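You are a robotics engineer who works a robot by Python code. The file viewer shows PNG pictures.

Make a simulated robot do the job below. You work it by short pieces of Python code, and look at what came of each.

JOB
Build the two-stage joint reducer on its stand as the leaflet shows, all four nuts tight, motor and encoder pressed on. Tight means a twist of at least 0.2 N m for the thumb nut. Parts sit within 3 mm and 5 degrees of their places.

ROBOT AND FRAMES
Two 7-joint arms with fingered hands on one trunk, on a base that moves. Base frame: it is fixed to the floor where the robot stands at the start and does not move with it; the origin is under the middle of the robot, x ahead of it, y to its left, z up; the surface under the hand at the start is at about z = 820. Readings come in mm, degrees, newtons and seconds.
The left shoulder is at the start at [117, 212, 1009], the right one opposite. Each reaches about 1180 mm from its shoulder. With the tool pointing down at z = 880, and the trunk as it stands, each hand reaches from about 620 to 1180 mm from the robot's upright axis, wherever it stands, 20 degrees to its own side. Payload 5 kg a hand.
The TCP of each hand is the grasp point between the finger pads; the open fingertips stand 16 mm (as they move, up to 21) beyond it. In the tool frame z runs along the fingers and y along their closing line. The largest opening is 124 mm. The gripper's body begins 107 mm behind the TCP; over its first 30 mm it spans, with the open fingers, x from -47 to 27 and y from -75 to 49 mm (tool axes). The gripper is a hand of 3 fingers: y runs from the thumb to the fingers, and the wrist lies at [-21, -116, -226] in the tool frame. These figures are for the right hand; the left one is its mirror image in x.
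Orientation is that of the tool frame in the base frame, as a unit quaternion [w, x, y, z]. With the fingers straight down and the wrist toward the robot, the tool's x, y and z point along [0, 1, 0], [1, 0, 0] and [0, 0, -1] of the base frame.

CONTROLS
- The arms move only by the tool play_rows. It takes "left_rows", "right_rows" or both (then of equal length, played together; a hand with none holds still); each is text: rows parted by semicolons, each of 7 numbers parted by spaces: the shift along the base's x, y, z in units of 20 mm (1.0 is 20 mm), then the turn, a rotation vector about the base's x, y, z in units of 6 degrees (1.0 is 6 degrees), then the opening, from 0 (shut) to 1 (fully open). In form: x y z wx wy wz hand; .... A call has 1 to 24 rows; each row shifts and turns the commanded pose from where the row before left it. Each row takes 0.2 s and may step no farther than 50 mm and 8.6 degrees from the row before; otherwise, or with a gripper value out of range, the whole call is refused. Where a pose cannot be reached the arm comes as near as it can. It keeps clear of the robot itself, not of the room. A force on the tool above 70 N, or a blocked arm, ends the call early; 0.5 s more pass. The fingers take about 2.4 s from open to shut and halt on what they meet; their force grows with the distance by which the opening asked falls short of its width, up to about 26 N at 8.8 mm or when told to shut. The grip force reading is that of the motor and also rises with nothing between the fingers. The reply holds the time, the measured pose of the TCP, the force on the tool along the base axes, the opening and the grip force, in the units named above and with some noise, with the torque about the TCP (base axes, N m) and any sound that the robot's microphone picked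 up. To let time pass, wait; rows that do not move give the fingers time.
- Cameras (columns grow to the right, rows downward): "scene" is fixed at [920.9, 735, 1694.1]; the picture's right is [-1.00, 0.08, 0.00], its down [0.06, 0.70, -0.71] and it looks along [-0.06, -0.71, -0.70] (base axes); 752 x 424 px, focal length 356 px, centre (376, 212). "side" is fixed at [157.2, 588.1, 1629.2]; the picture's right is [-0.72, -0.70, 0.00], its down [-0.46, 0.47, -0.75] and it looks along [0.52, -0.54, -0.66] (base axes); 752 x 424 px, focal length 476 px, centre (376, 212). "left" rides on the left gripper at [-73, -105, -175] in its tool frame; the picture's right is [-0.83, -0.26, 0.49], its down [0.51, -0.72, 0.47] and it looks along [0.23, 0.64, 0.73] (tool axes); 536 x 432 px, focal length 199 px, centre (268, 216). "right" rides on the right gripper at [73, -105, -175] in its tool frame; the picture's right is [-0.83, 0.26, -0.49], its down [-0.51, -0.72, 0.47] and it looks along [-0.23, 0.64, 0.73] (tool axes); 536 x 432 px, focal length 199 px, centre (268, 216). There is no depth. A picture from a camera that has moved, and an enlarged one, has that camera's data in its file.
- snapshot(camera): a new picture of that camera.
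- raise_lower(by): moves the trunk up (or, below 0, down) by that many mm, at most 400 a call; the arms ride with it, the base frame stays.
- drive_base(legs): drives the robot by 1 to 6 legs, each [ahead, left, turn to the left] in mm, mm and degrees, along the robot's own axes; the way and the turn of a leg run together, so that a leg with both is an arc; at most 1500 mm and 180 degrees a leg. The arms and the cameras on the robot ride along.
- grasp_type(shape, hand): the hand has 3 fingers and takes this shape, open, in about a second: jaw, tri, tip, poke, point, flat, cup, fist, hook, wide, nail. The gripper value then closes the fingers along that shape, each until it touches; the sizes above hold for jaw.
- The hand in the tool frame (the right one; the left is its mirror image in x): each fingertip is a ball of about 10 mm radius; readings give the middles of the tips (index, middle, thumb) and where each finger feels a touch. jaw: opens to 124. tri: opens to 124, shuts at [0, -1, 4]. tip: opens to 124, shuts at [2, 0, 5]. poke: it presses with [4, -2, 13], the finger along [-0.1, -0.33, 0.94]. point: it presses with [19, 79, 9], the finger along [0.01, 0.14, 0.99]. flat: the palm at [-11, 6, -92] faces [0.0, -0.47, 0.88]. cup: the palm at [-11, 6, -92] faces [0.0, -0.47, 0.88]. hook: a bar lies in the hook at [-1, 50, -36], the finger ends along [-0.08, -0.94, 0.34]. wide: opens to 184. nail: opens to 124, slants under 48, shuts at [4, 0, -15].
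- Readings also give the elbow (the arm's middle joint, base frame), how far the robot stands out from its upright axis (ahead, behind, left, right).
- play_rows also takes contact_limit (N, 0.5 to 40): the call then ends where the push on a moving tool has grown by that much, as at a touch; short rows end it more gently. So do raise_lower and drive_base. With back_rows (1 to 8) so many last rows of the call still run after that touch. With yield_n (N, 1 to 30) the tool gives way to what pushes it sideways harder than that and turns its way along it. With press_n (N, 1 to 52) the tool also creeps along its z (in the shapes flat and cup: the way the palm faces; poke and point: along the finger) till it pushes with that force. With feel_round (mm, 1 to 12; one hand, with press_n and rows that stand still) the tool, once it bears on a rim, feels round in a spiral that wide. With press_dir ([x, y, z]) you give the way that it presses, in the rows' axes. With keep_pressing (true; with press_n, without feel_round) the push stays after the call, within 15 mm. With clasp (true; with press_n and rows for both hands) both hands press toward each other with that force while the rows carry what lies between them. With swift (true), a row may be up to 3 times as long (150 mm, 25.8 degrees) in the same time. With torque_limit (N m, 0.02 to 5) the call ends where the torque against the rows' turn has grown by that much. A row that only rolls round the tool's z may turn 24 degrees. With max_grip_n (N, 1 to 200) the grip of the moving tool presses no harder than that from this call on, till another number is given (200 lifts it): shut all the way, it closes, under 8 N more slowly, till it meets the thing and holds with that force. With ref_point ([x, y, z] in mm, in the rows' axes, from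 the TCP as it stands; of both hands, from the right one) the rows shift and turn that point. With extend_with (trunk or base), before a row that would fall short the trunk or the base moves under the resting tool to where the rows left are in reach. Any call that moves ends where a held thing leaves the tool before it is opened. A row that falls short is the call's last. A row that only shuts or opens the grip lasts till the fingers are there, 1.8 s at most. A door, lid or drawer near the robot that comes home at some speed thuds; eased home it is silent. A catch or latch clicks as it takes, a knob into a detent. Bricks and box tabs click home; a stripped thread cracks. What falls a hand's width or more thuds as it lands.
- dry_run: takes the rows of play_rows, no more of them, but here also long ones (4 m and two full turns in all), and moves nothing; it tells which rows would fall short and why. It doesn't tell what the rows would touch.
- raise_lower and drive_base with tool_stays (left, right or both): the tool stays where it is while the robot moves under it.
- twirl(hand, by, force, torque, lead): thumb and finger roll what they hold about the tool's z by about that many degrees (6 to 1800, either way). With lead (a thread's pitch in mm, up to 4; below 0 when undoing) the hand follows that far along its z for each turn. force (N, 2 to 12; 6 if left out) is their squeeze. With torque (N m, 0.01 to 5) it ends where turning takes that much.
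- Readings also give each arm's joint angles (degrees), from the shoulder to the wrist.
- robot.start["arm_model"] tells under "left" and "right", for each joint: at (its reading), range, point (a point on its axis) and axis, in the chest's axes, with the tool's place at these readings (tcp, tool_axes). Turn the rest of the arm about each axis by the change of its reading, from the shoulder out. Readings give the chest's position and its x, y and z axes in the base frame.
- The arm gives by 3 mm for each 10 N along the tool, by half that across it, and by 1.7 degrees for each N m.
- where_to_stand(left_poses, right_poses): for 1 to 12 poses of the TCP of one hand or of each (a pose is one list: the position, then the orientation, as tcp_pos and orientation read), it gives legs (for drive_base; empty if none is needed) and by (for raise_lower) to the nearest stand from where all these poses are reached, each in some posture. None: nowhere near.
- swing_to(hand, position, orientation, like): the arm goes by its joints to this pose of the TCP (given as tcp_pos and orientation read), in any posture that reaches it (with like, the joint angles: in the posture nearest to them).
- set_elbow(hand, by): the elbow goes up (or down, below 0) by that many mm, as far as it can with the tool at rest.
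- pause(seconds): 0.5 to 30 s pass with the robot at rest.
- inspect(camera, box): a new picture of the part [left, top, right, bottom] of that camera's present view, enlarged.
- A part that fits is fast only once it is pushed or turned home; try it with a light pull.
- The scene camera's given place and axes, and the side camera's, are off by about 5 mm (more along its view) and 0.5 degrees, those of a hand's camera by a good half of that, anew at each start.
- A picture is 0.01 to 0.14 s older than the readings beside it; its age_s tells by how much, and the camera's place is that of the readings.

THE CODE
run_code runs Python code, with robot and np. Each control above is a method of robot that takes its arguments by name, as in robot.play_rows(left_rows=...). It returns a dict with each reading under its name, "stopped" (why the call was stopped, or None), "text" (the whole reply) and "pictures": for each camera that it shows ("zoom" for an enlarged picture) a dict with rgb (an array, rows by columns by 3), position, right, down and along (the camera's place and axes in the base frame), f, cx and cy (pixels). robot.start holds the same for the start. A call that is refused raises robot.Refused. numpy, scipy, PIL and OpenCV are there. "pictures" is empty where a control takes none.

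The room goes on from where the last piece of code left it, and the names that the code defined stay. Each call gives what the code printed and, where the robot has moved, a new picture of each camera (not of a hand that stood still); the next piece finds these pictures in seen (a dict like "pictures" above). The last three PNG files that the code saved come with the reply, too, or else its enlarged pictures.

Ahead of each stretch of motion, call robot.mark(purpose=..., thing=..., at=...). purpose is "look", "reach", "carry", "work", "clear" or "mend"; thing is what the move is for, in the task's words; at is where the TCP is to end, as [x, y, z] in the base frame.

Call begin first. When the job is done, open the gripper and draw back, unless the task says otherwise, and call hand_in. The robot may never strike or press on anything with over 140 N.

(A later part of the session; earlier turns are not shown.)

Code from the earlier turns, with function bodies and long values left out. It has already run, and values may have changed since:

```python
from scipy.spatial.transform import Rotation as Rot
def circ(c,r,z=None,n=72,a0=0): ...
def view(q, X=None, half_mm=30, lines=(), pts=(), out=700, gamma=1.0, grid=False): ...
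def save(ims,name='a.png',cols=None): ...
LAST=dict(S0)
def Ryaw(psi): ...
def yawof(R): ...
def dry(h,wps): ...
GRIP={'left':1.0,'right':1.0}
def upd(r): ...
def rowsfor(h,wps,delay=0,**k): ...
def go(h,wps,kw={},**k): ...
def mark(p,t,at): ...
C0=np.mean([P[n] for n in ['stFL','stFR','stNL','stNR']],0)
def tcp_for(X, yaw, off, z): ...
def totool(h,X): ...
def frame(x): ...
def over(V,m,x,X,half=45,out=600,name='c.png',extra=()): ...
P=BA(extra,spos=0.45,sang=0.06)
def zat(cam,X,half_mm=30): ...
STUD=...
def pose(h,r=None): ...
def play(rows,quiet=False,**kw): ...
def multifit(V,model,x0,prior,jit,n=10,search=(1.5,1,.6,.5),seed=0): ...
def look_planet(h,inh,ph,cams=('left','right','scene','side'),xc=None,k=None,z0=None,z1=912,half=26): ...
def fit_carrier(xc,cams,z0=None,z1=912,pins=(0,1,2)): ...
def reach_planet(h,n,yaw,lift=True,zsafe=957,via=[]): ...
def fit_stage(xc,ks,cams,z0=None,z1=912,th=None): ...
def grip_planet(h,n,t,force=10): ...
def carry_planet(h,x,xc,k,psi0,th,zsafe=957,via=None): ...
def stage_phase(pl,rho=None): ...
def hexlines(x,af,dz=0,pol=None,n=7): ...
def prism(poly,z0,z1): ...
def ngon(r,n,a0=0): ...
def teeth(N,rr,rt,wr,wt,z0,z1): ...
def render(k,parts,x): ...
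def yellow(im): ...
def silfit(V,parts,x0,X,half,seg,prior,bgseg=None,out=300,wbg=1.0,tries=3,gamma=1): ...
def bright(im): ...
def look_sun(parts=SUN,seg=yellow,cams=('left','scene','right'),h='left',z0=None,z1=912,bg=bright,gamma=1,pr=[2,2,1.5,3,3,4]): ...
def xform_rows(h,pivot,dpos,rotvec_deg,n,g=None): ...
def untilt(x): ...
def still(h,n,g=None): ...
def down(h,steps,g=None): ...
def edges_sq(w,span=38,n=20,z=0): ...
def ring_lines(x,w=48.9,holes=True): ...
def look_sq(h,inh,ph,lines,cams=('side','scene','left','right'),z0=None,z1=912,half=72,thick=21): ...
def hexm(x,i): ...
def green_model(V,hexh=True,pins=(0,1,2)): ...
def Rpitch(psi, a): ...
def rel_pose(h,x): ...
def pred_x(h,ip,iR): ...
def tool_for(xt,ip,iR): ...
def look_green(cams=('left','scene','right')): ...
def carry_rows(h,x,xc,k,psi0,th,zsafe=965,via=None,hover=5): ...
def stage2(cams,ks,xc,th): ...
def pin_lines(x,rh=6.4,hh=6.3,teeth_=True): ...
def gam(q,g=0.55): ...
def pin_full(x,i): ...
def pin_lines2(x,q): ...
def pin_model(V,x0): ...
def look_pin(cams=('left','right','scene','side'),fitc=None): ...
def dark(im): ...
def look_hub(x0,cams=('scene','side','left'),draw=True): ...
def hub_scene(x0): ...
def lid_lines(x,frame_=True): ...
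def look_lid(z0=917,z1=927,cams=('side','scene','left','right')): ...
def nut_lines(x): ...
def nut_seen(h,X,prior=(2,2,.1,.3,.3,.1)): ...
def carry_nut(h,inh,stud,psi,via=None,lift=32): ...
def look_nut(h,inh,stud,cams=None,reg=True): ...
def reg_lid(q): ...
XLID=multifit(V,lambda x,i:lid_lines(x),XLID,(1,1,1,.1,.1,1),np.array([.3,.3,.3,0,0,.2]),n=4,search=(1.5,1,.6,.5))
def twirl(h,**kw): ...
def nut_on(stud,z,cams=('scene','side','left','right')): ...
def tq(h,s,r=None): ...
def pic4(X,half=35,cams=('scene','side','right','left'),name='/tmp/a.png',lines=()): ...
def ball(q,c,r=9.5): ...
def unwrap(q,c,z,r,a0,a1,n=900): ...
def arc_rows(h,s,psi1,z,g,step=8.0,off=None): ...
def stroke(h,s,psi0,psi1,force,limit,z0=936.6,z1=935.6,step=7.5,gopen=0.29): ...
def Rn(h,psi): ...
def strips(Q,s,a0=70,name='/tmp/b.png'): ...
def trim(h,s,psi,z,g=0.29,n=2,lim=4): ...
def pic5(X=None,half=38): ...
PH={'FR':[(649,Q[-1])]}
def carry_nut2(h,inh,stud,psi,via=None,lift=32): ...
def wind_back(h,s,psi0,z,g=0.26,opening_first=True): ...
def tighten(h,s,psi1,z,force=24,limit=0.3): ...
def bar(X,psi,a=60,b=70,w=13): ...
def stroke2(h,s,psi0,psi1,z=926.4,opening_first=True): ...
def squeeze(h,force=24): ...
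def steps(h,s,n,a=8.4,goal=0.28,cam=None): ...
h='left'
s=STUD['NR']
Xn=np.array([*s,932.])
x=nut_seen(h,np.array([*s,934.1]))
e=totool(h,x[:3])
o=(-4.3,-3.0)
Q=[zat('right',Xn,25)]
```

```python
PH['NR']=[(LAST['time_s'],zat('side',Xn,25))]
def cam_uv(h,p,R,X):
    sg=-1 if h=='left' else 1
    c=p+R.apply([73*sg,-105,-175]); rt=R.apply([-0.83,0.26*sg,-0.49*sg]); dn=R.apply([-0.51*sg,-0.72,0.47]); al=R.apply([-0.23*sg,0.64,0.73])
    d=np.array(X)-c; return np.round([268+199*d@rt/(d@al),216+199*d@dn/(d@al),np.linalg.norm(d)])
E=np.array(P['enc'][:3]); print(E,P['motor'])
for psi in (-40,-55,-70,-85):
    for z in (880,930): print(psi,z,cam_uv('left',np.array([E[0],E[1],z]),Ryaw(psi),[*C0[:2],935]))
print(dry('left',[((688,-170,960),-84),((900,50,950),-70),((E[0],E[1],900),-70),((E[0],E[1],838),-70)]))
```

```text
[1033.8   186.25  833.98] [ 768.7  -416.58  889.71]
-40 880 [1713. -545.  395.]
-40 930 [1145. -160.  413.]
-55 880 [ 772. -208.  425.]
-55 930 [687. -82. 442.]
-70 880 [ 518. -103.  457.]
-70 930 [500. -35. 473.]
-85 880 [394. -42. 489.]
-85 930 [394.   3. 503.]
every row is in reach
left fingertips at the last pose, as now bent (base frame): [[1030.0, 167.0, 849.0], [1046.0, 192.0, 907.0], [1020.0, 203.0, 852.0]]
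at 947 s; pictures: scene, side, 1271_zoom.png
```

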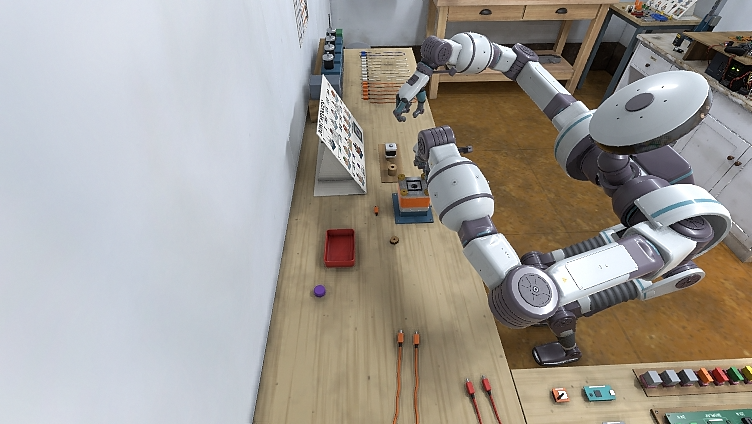

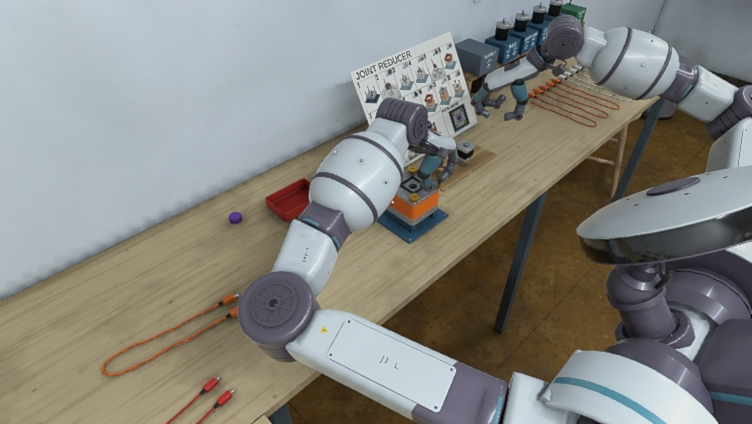

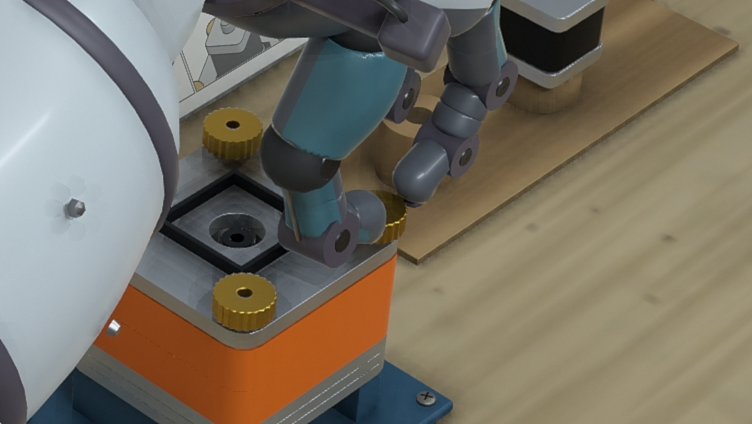

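```python
print(cam_uv('left',np.array([965,165,985]),Ryaw(-85),[*C0[:2],935]))
M=np.array([768.7,-416.6,883.])
V=[zat(c,M-[0,0,20],50) for c in ('scene','side','right')]
def rsq(w,r,z,n=12,m=6):
    pts=[]
    for k in range(4):
        Q=Rot.from_euler('z',90*k,degrees=True)
        pts+=list(Q.apply([[w,u,z] for u in np.linspace(-(w-r),w-r,n)]))+list(Q.apply([[w-r+r*np.cos(a),w-r+r*np.sin(a),z] for a in np.linspace(0,np.pi/2,m)[1:-1]]))
    return np.array(pts+[pts[0]])
Rm=Rot.from_euler('z',-2,degrees=True)
L=[M+Rm.apply(rsq(21,5,0)),M+Rm.apply(rsq(21,5,-40)),M+circ([0,0,6.7],5)]
save([view(q,M-[0,0,20],48,L,out=650,gamma=.8) for q in V],'/tmp/a.png')
```

```text
[363.  70. 481.]
at 947 s; pictures: a.png
```

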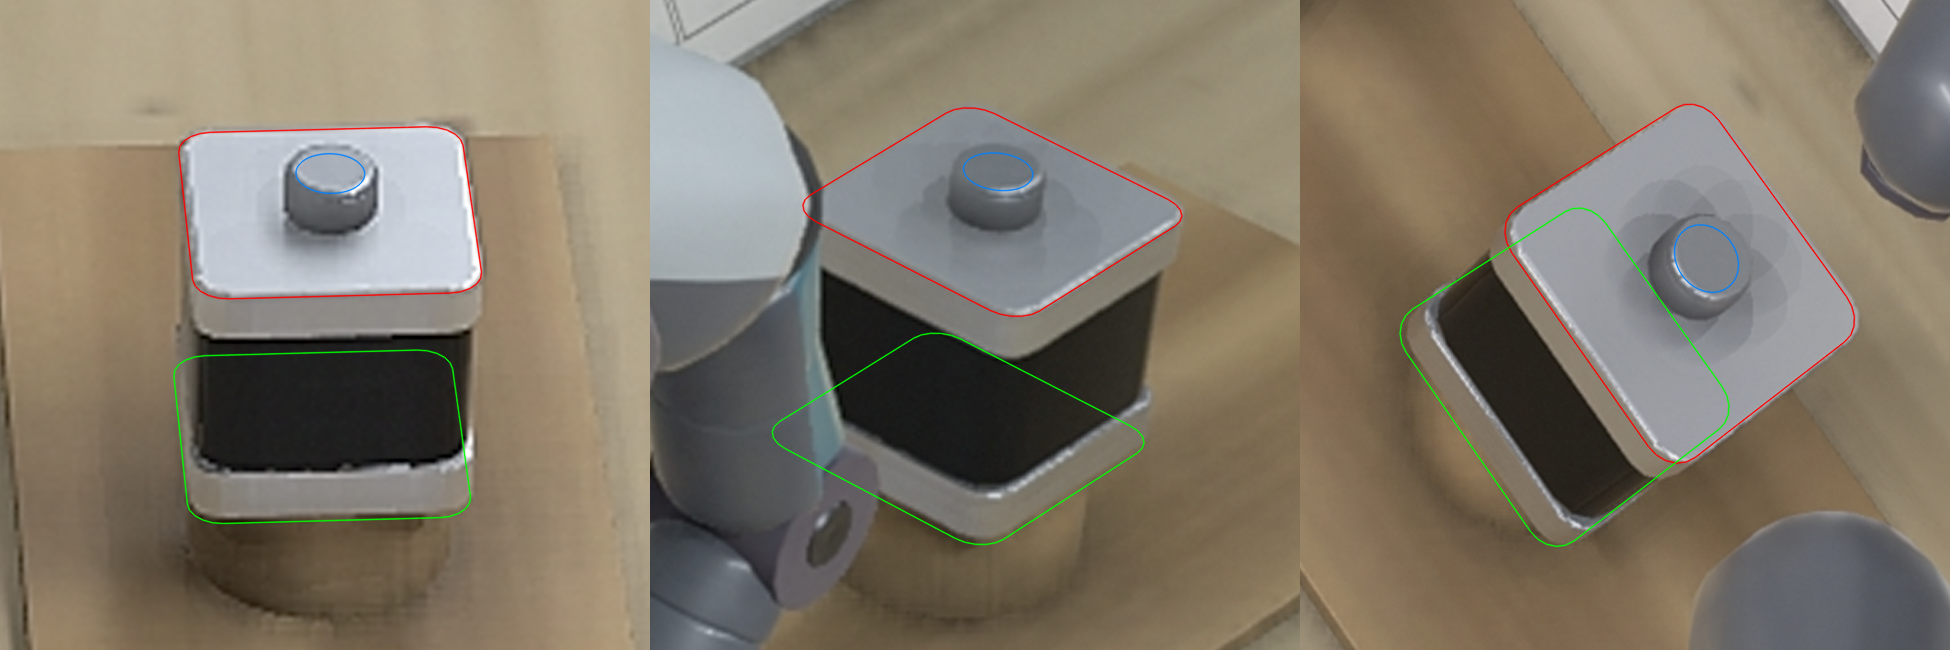

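```python
MS=np.array([20.8,7.4,32.6,39.6,6.0,6.7])
def motor_lines(x,q,ms=None):
    ms=MS if ms is None else ms
    R=frame(x); c=np.array(x[:3]); L=[]; u=np.linspace(-15,15,14); cam=R.inv().apply(q['position']-c)
    for k in range(4):
        Q=Rot.from_euler('z',90*k,degrees=True); vis=Q.inv().apply(cam)[0]>45
        ed=[(ms[0],-0.2)]+([(21,-ms[1]),(20,-ms[2]),(21,-ms[3])] if vis else [])
        for w,z in ed: L.append((c+R.apply(Q.apply(np.c_[np.full(14,w),u,np.full(14,z)])),None))
    L.append((c+R.apply(circ([0,0,ms[5]],ms[4],n=24)),None))
    return L
# freeze visibility with the first guess
x0=np.r_[M,0,0,-2]
xx=multifit(V,lambda y,vi:motor_lines(y[:6],V[vi],y[6:]),np.r_[x0,MS],np.r_[2,2,1,.5,.5,2,.3,.6,.6,.6,.6,.6],np.r_[.5,.5,.5,0,0,.5,np.zeros(6)],n=5)
MS=xx[6:]; XM=xx[:6]
over(V,lambda y,vi:motor_lines(y,V[vi]),XM,M-[0,0,20],45)
```

```text
fit [ 768.72 -416.77  883.63   -0.32   -0.26   -1.21   21.      7.83   32.03   39.59    6.31    6.87] inliers 291
at 947 s; pictures: c.png
```

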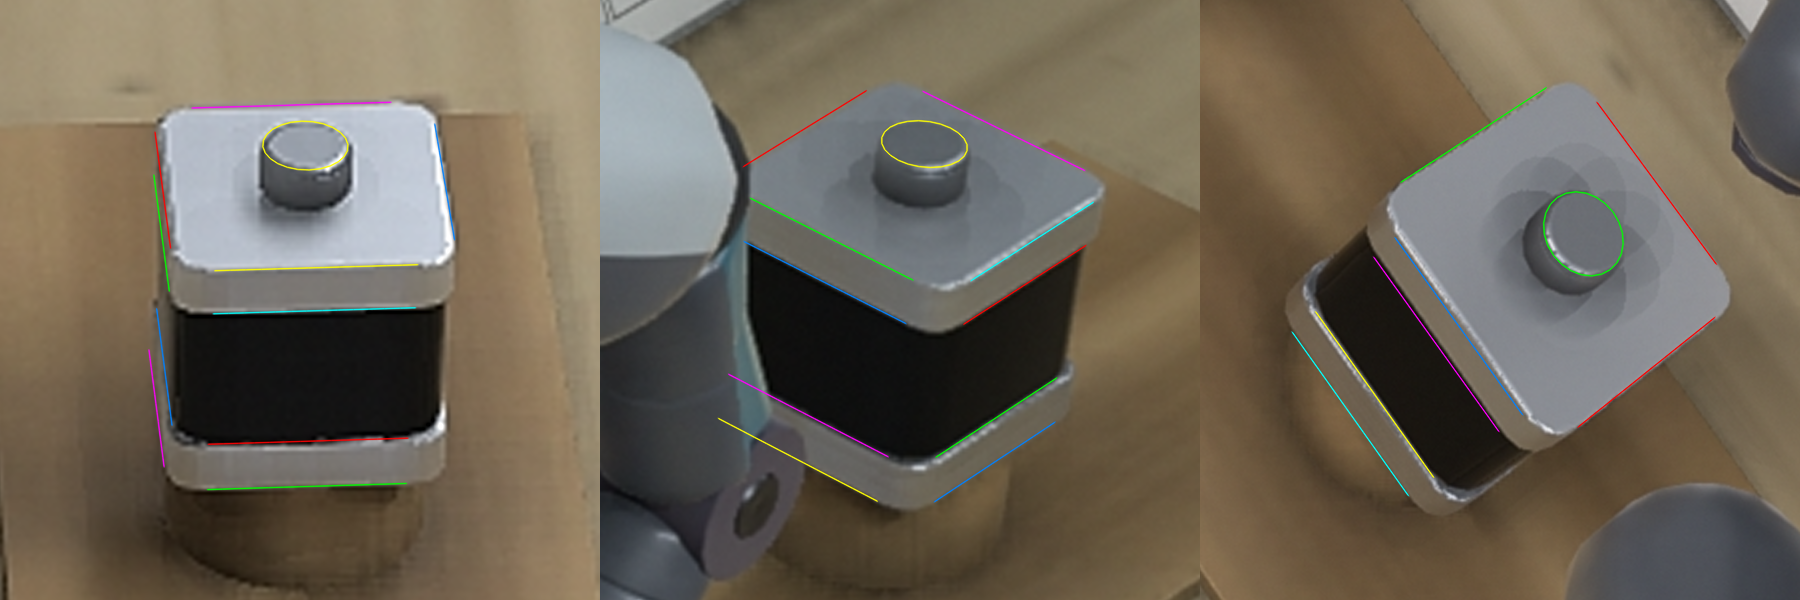

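```python
mark('clear','thumb nut',[965,165,985])
r=play({'left':still('left',1,0.27)})
t=tcp_for(XM,-1.2,(-3.5,-0.5),871.5)
mark('reach','motor',t)
r=upd(robot.grasp_type(shape='jaw',hand='right')); GRIP['right']=1.0
p,R=pose('left')
rl=rowsfor('left',[(p+[0,0,45],None),([965,165,985],Ryaw(-85))],rad=35)
rr=rowsfor('right',[([t[0],t[1],925],Rpitch(-1.2,-1.7),0.52),([t[0],t[1],885],None,0.52)],rad=25,vmax=13,acc=6,vend=5)
for w in rr: w[6]=0.52
print(len(rl),len(rr))
r=play({'right':rr,'left':rl}); h='right'; print(r['right_fingertips'])
V=[zat(c,M-[0,0,20],50) for c in ('scene','side','right')]
x=multifit(V[2:],lambda y,vi:motor_lines(y,V[2]),XM,(2,2,.1,.1,.1,1),np.array([1,1,0,0,0,.5]),n=5); print('in tool',totool(h,x[:3]),totool(h,XM[:3]))
over(V,lambda y,vi:motor_lines(y,V[vi]),x,M-[0,0,10],55)
s=STUD['NR']; PH['NR'].append((LAST['time_s'],zat('side',np.array([*s,932.]),25))); strips([k for _,k in PH['NR']],s,a0=110)
```

```text
t=949.1 stopped=None
 left pos [ 687.5 -170.7  928.3] (est [ 687.7  -170.59  928.3 ]) yaw -84.2 tilt(0.3,-2.2) F [-0.1, -0.1, -0.3] T [0.04, -0.01, 0.01] w 33.9 gf 0.0
  left_mean force: [-0.7, 0.17, -0.07]
14 12
t=953.5 stopped=None
 right pos [ 767.3 -414.1  884.3] (est [ 768.6  -413.57  884.75]) yaw -1.1 tilt(1.5,-0.0) F [-0.5, 0.8, -0.6] T [0.0, 0.03, 0.01] w 64.5 gf 0.0
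 left pos [966.4 163.2 982.4] (est [965.49 164.37 984.09]) yaw -85.5 tilt(-0.0,0.1) F [-0.2, -0.4, -0.4] T [0.04, -0.02, -0.03] w 34.1 gf 0.1
[[8.4, 43.1, 5.8], [-15.5, 41.8, 5.5], [-0.1, -43.3, 3.2]]
fit [ 769.89 -417.41  883.72   -0.1    -0.29   -1.85] inliers 114
in tool [-3.81  1.35  1.08] [-3.2   0.16  1.13]
at 953 s; pictures: scene, right, left, side, c.png, b.png
```

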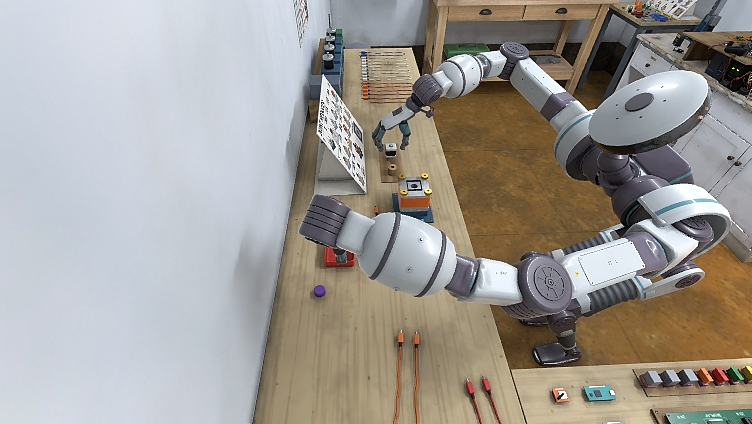

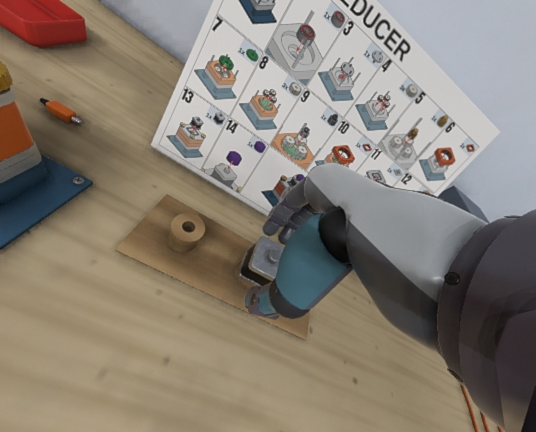

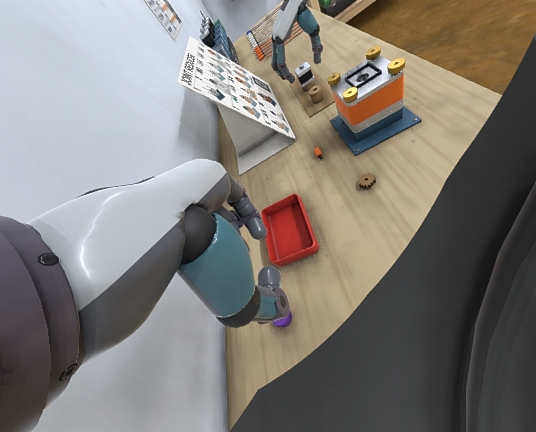

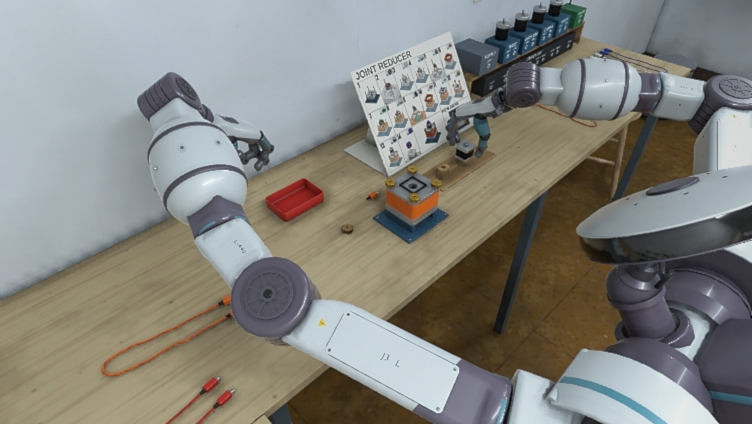

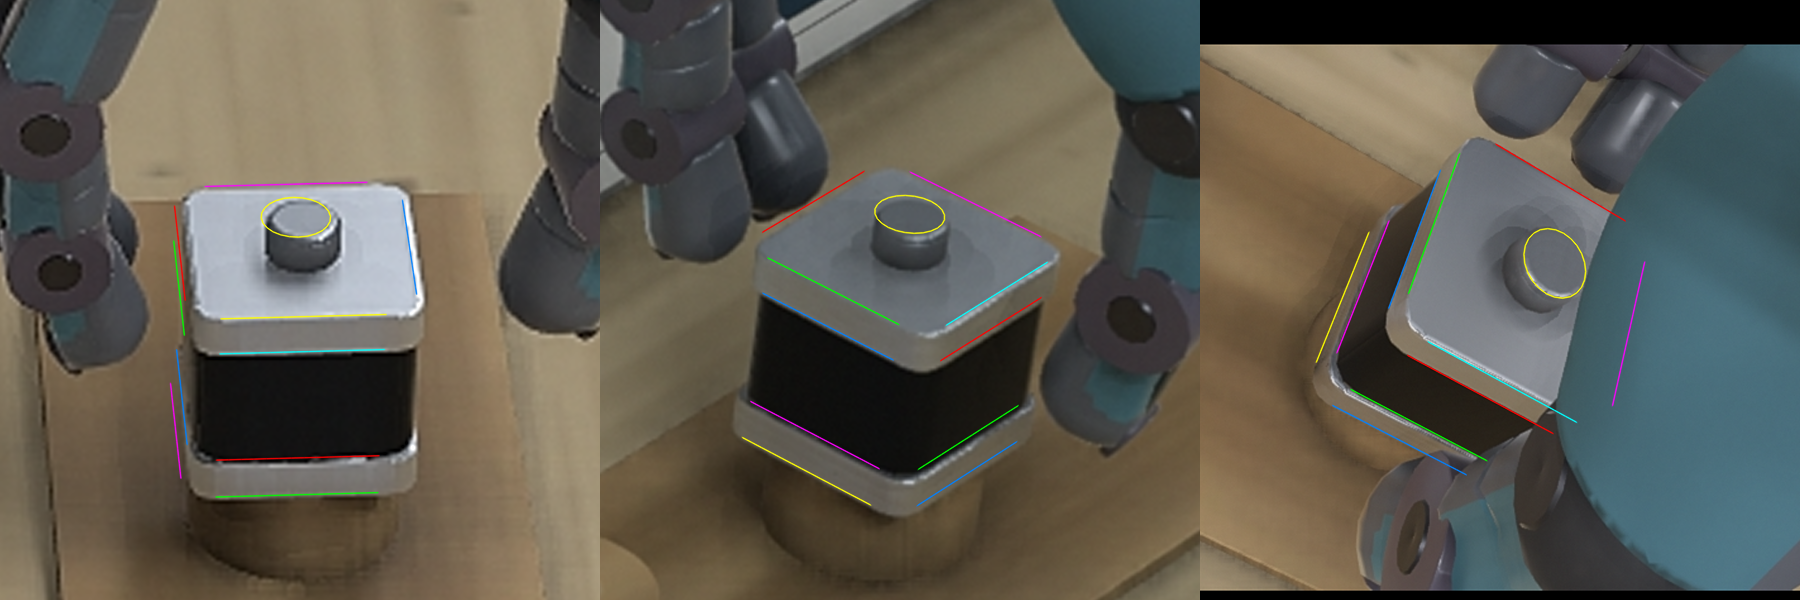

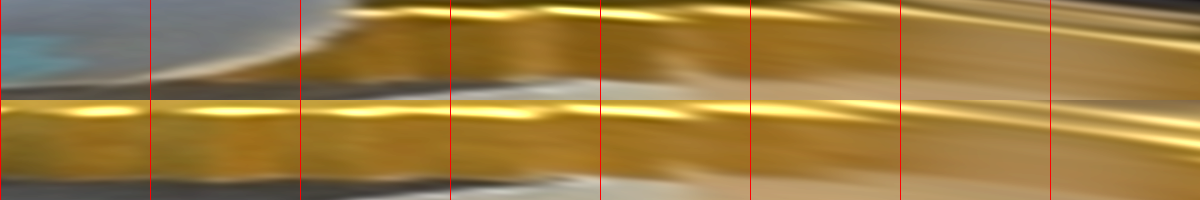

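```python
Xc=np.array([*XLID[:2],923.])
VS=[zat('scene',Xc,45),zat('side',Xc,45),reg_lid(zat('left',Xc,75))]
def frame_lines(x,wo=24.2,wi=21.6,hz=6.1):
    R=frame(x); c=np.array(x[:3]); L=[]
    for l in edges_sq(wo,20,14,hz)+edges_sq(wi,18,14,hz): L.append((c+R.apply(l),None))
    L.append((c+R.apply(circ([0,0,0],11.4,n=40)),None)); return L
xf=multifit(VS[:2],lambda y,vi:frame_lines(y[:6],y[6],y[7],y[8]),np.r_[XLID,24.2,21.6,6.1],np.r_[1,1,.2,.1,.1,1,.5,.8,.4],np.r_[.3,.3,0,0,0,.3,.1,.3,0],n=6,search=(1,.6,.5))
xp=multifit(VS[:2],lambda y,vi:[(circ([y[0],y[1],y[2]],y[3],n=30),None)],np.r_[722.6,-130.7,919,3.0],np.r_[1,1,.5,.3],np.r_[.4,.4,0,0],n=6,search=(1,.6,.5))
save([view(q,Xc,34,[l for l,_ in frame_lines(xf[:6],*xf[6:])]+[circ(xp[:3],xp[3])],out=650,gamma=.7) for q in VS],'/tmp/a.png')
t=tcp_for(XM,-1.2,(-3.3,-0.9),871.5)
r=go(h,[(t,Rpitch(-1.2,-1.7),0.5)],kw=dict(contact_limit=3),vmax=5,acc=5,vend=3)
q=zat('right',M-[0,0,20],50); x=multifit([q],lambda y,vi:motor_lines(y,q),XM,(2,2,.1,.1,.1,1),np.array([1,1,0,0,0,.5]),n=5); e=totool(h,x[:3]); print('in tool',e,totool(h,XM[:3]))
if not r['stopped'] and abs(e[0]+3.5)<2 and abs(e[1])<2.5:
    r=play({h:still(h,1,0.0)+still(h,2,0.0)},max_grip_n=200); print(r[h+'_fingertips'])
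```

```text
reg left [-0.68 -0.91  0.98] 66
fit [ 723.19 -130.65  921.25    0.01   -0.1    -1.85   23.67   21.62    6.27] inliers 256
fit [ 721.65 -129.2   919.09    2.84] inliers 60
t=954.8 stopped=None
 right pos [ 769.8 -414.   870.6] (est [ 769.73 -413.67  871.19]) yaw -1.3 tilt(1.9,0.1) F [0.0, -0.8, 0.3] T [0.03, -0.04, 0.06] w 62.9 gf 0.1
fit [ 769.95 -417.45  883.65   -0.13   -0.25   -1.99] inliers 105
in tool [ -3.77   0.69 -12.45] [ -3.11  -0.55 -12.47]
t=957.0 stopped=None
 right pos [ 769.7 -413.7  870.4] (est [ 769.72 -413.68  870.91]) yaw -1.3 tilt(1.9,-0.0) F [0.9, 0.3, 0.4] T [0.0, 0.02, -0.01] w 35.1 gf 25.8
  right_mean force: [0.37, 0.07, -0.04]
  right_touch: [[8.5, 20.0, 3.8], [-16.0, 19.8, 4.8], [-0.5, -20.8, 3.3]]
[[8.0, 27.0, 4.6], [-15.9, 26.8, 4.8], [-0.8, -28.0, 3.6]]
at 957 s; pictures: scene, right, side, a.png
```

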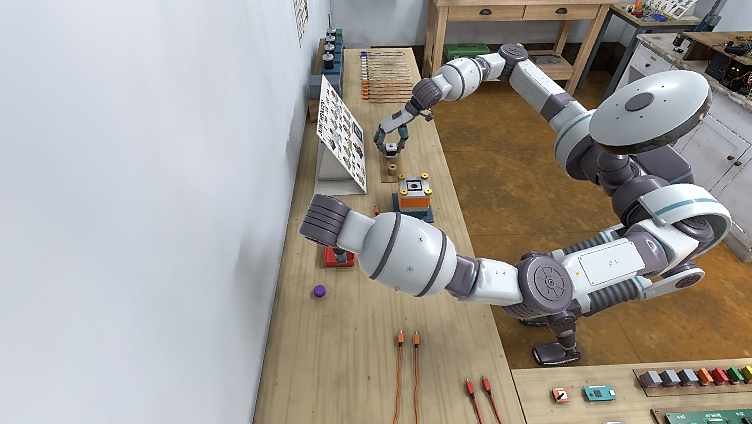

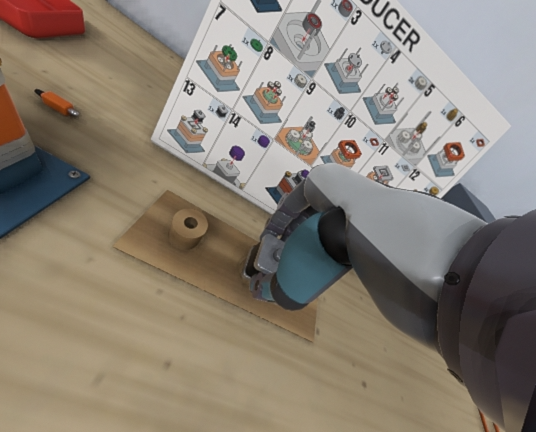

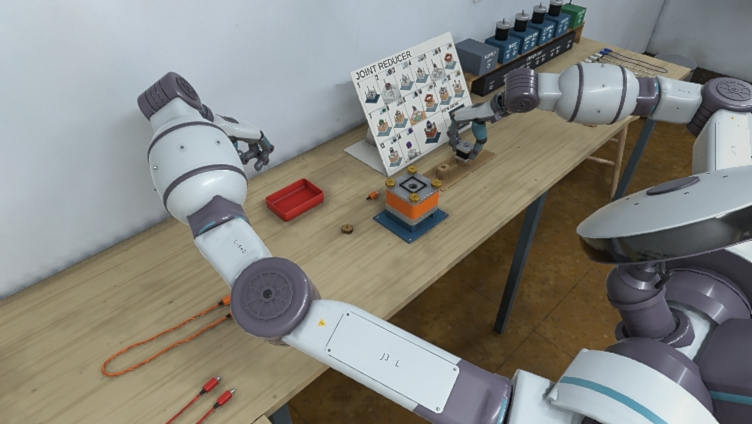

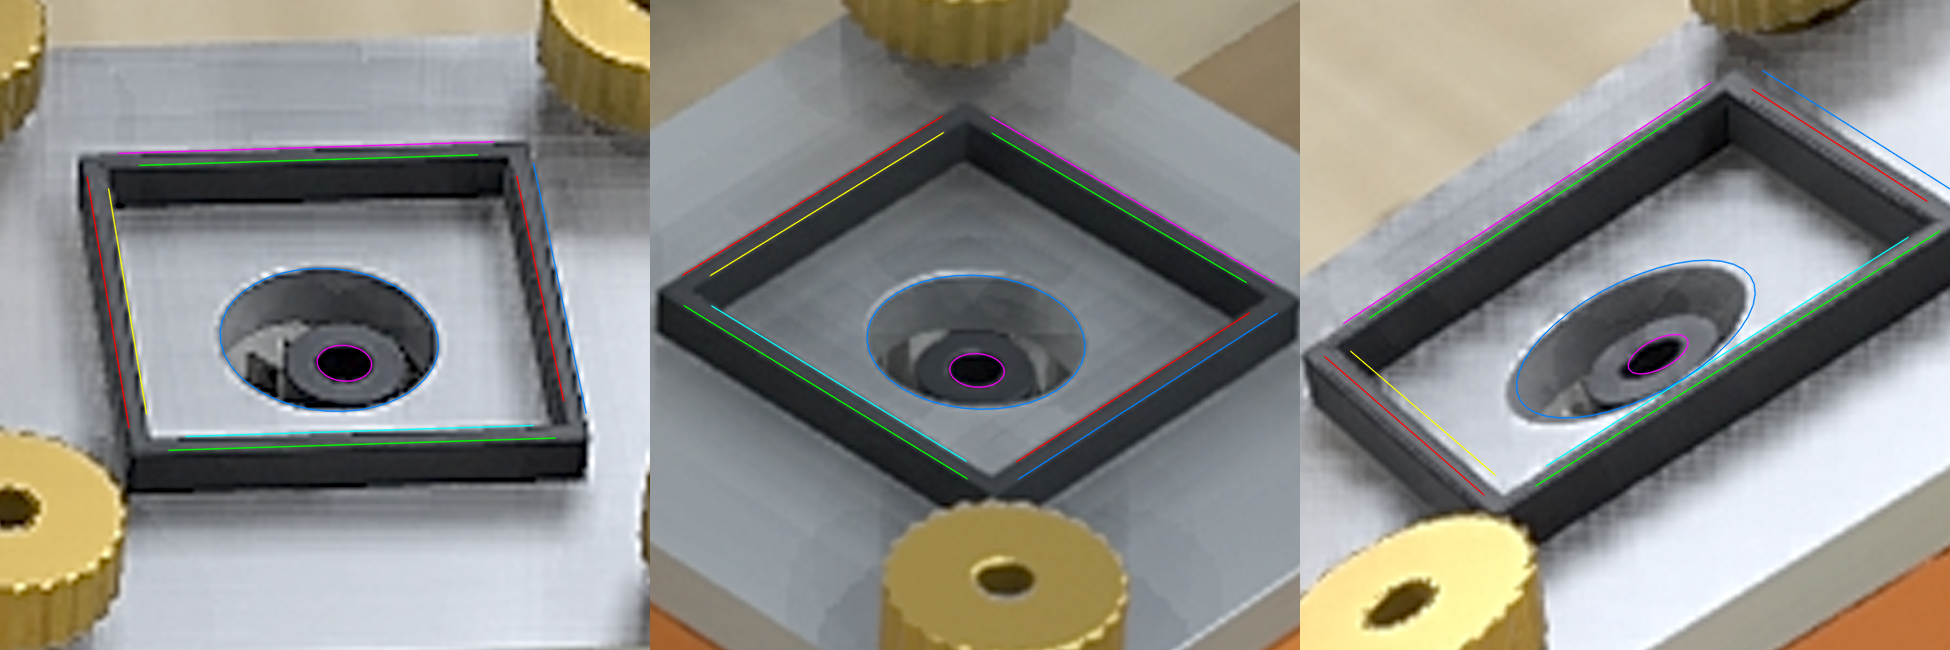

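```python
XF=xf[:6].copy(); XB=xp[:3].copy()
V=[zat(c,M-[0,0,20],50) for c in ('scene','side')]
x=multifit(V,lambda y,vi:motor_lines(y,V[vi]),XM,(1,1,.5,.5,.5,1),np.array([.5,.5,.2,0,0,.5]),n=5)
p,R=pose(h); inhM=totool(h,x[:3]); phM=x[5]-yawof(R); print(inhM,phM)
R1=Rpitch(XF[5]-phM,-1.7); t=np.array([XB[0],XB[1],987.])-R1.apply(inhM)
mark('carry','motor',t-[0,0,26])
wps=[(p+[0,0,55],None),([p[0]-12,p[1]+130,1000],R1),([t[0],t[1],1000],None),(t+[0,0,2],None)]
rows=rowsfor(h,wps,rad=25,vmax=36,acc=7,vend=4)
print(np.round(np.array(rows)[:6,:3]*20,1))
r=play({h:rows})
if not r['stopped']: r=play({h:down(h,[2])},contact_limit=4)
print(r[h+'_fingertips'])
def look_motor(cams=('scene','side','left','right'),extra=True):
    p,R=pose(h); X=p+R.apply(inhM)
    V=[reg_lid(zat(c_,np.r_[X[:2],940],85)) if c_ in('left','right') else zat(c_,X-[0,0,30],55) for c_ in cams]
    x=multifit(V,lambda y,vi:motor_lines(y,V[vi]),np.r_[X,0,0,yawof(R)+phM],(2,2,2,2,2,2),np.array([.8,.8,.8,.5,.5,.5]),n=6)
    b=x[:3]+frame(x).apply([0,0,-40]); tip=x[:3]+frame(x).apply([0,0,-58]); print('bottom',b,'to frame',XF[:2]-b[:2],'dyaw',XF[5]-x[5],'tip',tip,'to bore',XB[:2]-tip[:2],'in hand',totool(h,x[:3]))
    over(V,lambda y,vi:motor_lines(y,V[vi])+frame_lines(XF),x,x[:3]-[0,0,32],52); return x,V
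x,V=look_motor()
```

```text
fit [ 767.22 -416.81  883.71   -0.18   -0.37   -0.67] inliers 232
[ -3.18  -2.01 -12.87] 0.6078471254904281
[[ 0.   0.   6.4]
 [ 0.   0.  12.8]
 [-0.1  0.7 19.2]
 [-1.1 11.9 22.2]
 [-2.5 27.1 16.9]
 [-2.6 28.6 16.3]]
t=960.7 stopped=None
 right pos [ 724.6 -127.1  978.1] (est [ 724.32 -126.47  976.86]) yaw -2.7 tilt(1.8,-0.0) F [0.1, 0.4, -2.7] T [0.01, -0.04, -0.02] w 33.9 gf 25.9
  right_touch: [[7.9, 19.7, 4.6], [-15.6, 20.2, 3.9], [-0.5, -21.0, 3.7]]
t=961.4 stopped=None
 right pos [ 723.7 -125.9  975.1] (est [ 724.1  -126.27  974.94]) yaw -2.8 tilt(1.8,-0.2) F [0.2, 0.1, -3.3] T [0.0, 0.01, 0.01] w 33.9 gf 25.9
  right_touch: [[7.8, 19.6, 4.8], [-15.9, 20.4, 3.7], [0.3, -20.4, 3.3]]
[[9.0, 26.2, 4.8], [-15.9, 26.8, 4.8], [-2.0, -29.1, 3.1]]
reg left [-0.26  1.42  1.34] 66
reg right [ 0.7  -1.66 -0.31] 58
fit [ 723.05 -129.48  988.2    -0.76   -0.34   -1.48] inliers 299
bottom [ 723.58 -129.24  948.21] to frame [-0.39 -1.41] dyaw -0.3692548698649032 tip [ 723.82 -129.13  930.21] to bore [-2.17 -0.07] in hand [ -3.26  -0.5  -13.28]
at 961 s; pictures: scene, right, side, c.png
```

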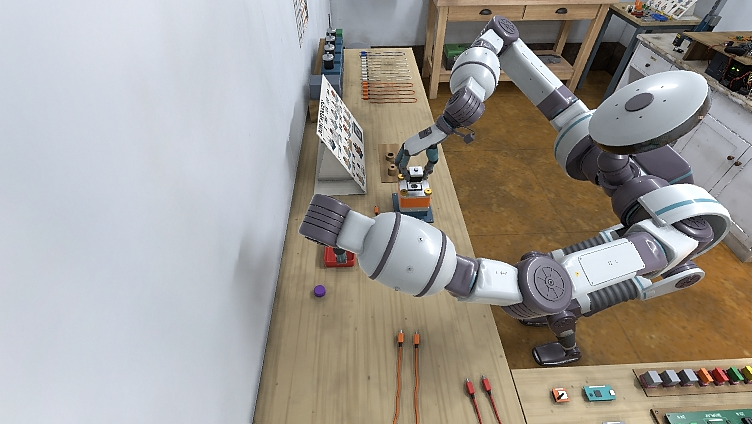

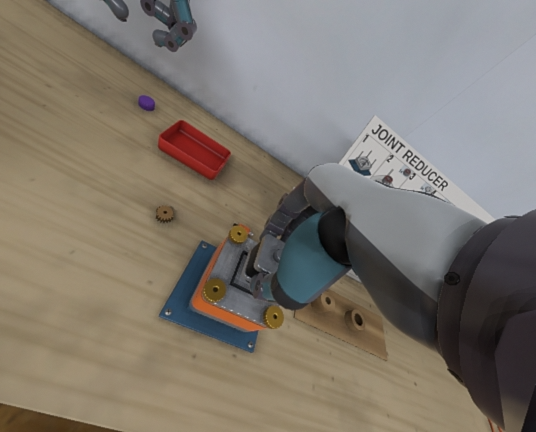

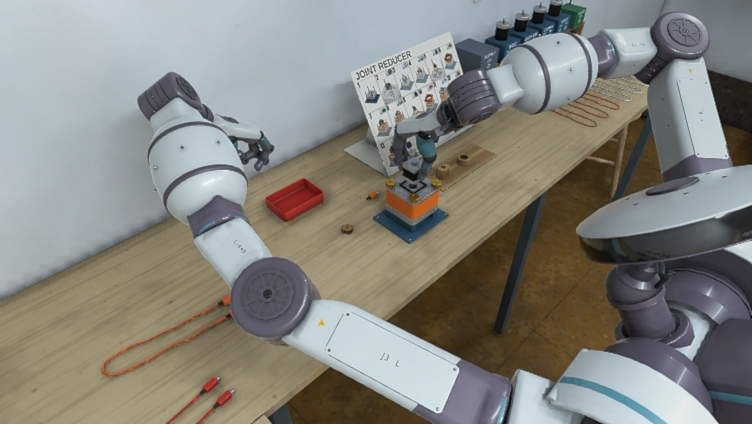

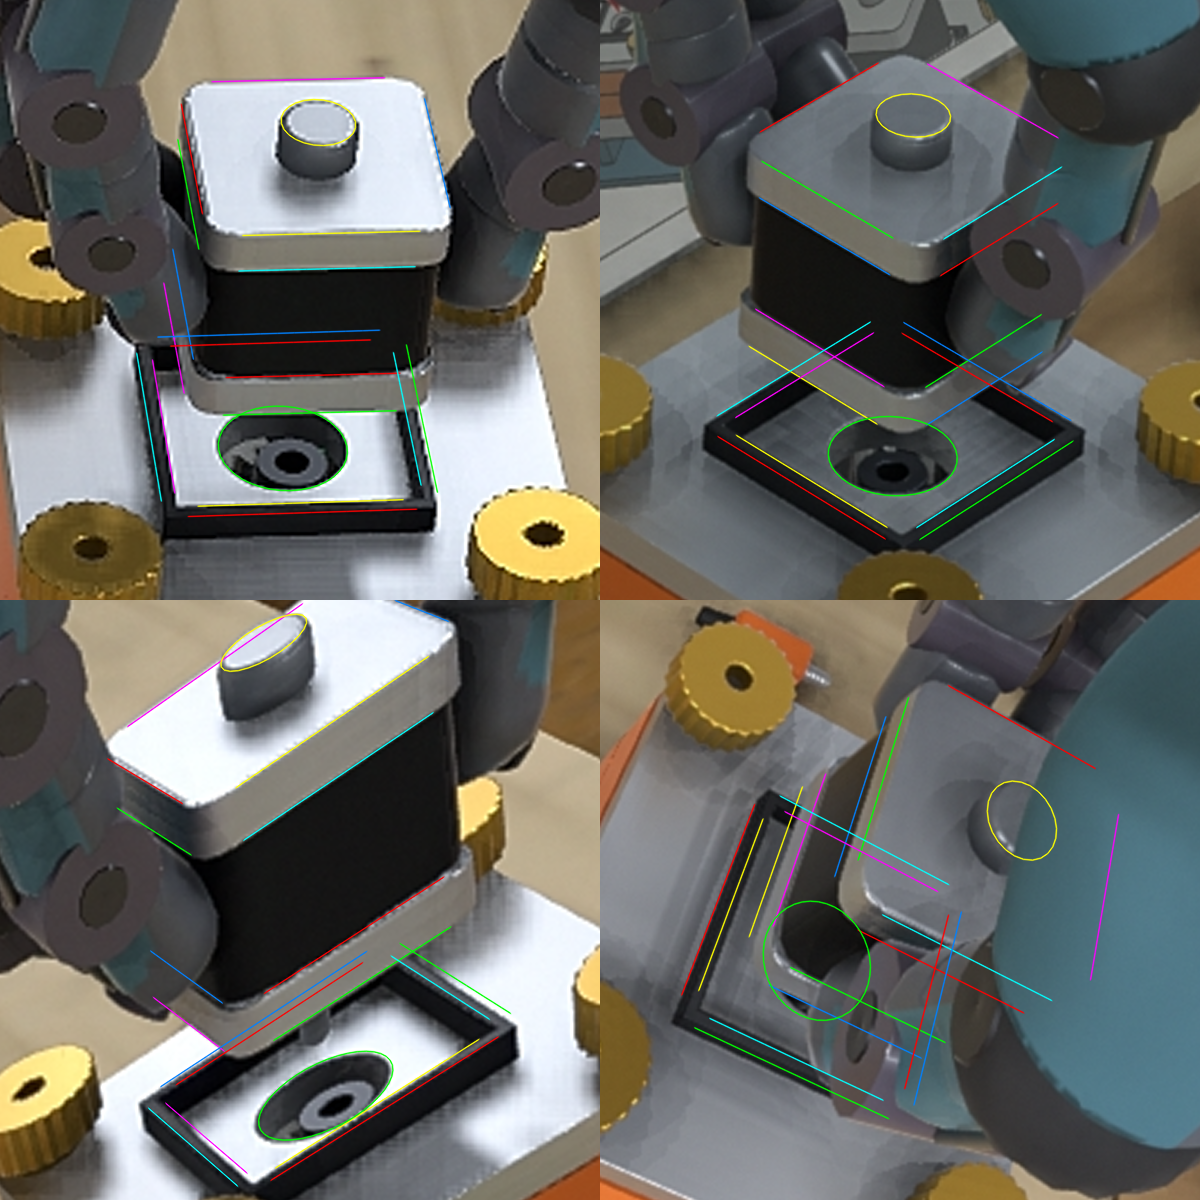

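```python
qL=V[2]; q=zat('left',np.array([*XF[:2],928.]),25); q['position']=qL['position']
ax=lambda d: x[:3]+frame(x).apply([0,0,-40-d])
save([view(q,np.array([*XF[:2],928.]),22,[circ(ax(14),2.5),circ(ax(18),2.5),circ(XB,2.85)],out=800,gamma=.6),view(q,np.array([*XF[:2],928.]),22,[],out=800,gamma=.6)],'/tmp/a.png')
```

```text
at 961 s; pictures: a.png
```

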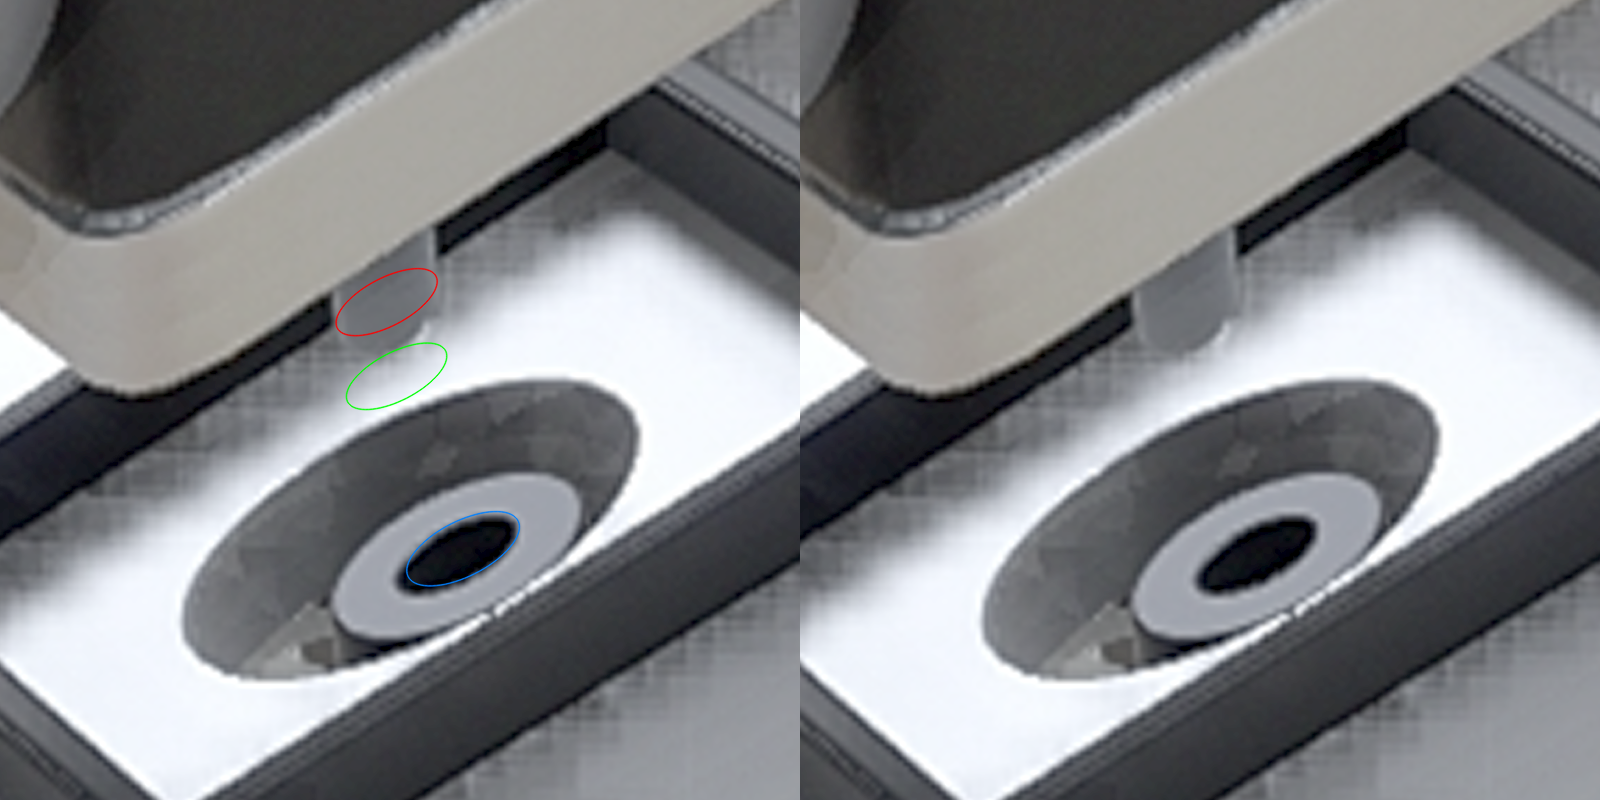

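```python
inhM=totool(h,x[:3]); phM=x[5]-yawof(pose(h)[1])
tip=x[:3]+frame(x).apply([0,0,-56]); goal=np.array([721.9,-129.45,921.3]); print(tip)
rv=untilt(x)*0.8+[0,0,(XF[5]-x[5])]
rows=xform_rows(h,tip,goal-tip,rv,3)
r=play({h:rows},contact_limit=3)
x,V=look_motor(); tip=x[:3]+frame(x).apply([0,0,-56]); print(tip,XB-tip)
```

```text
[ 723.79 -129.15  932.21]
t=962.3 stopped=None
 right pos [ 723.5 -126.9  964.7] (est [ 722.97 -126.56  964.25]) yaw -2.8 tilt(1.2,-0.1) F [0.1, 0.3, -1.9] T [0.03, -0.01, 0.0] w 33.9 gf 25.9
  right_touch: [[7.7, 19.9, 5.0], [-16.1, 19.6, 3.6], [0.0, -20.7, 4.0]]
reg left [-0.31  1.23  1.39] 74
reg right [-0.14 -1.5   0.84] 65
fit [ 722.12 -130.53  977.49   -0.2    -0.51   -1.49] inliers 288
bottom [ 722.26 -130.17  937.49] to frame [ 0.93 -0.48] dyaw -0.3548063249027307 tip [ 722.32 -130.01  919.49] to bore [-0.67  0.81] in hand [ -4.05  -0.37 -13.23]
[ 722.31 -130.03  921.49] [-0.66  0.83 -2.4 ]
at 962 s; pictures: scene, right, side, c.png
```

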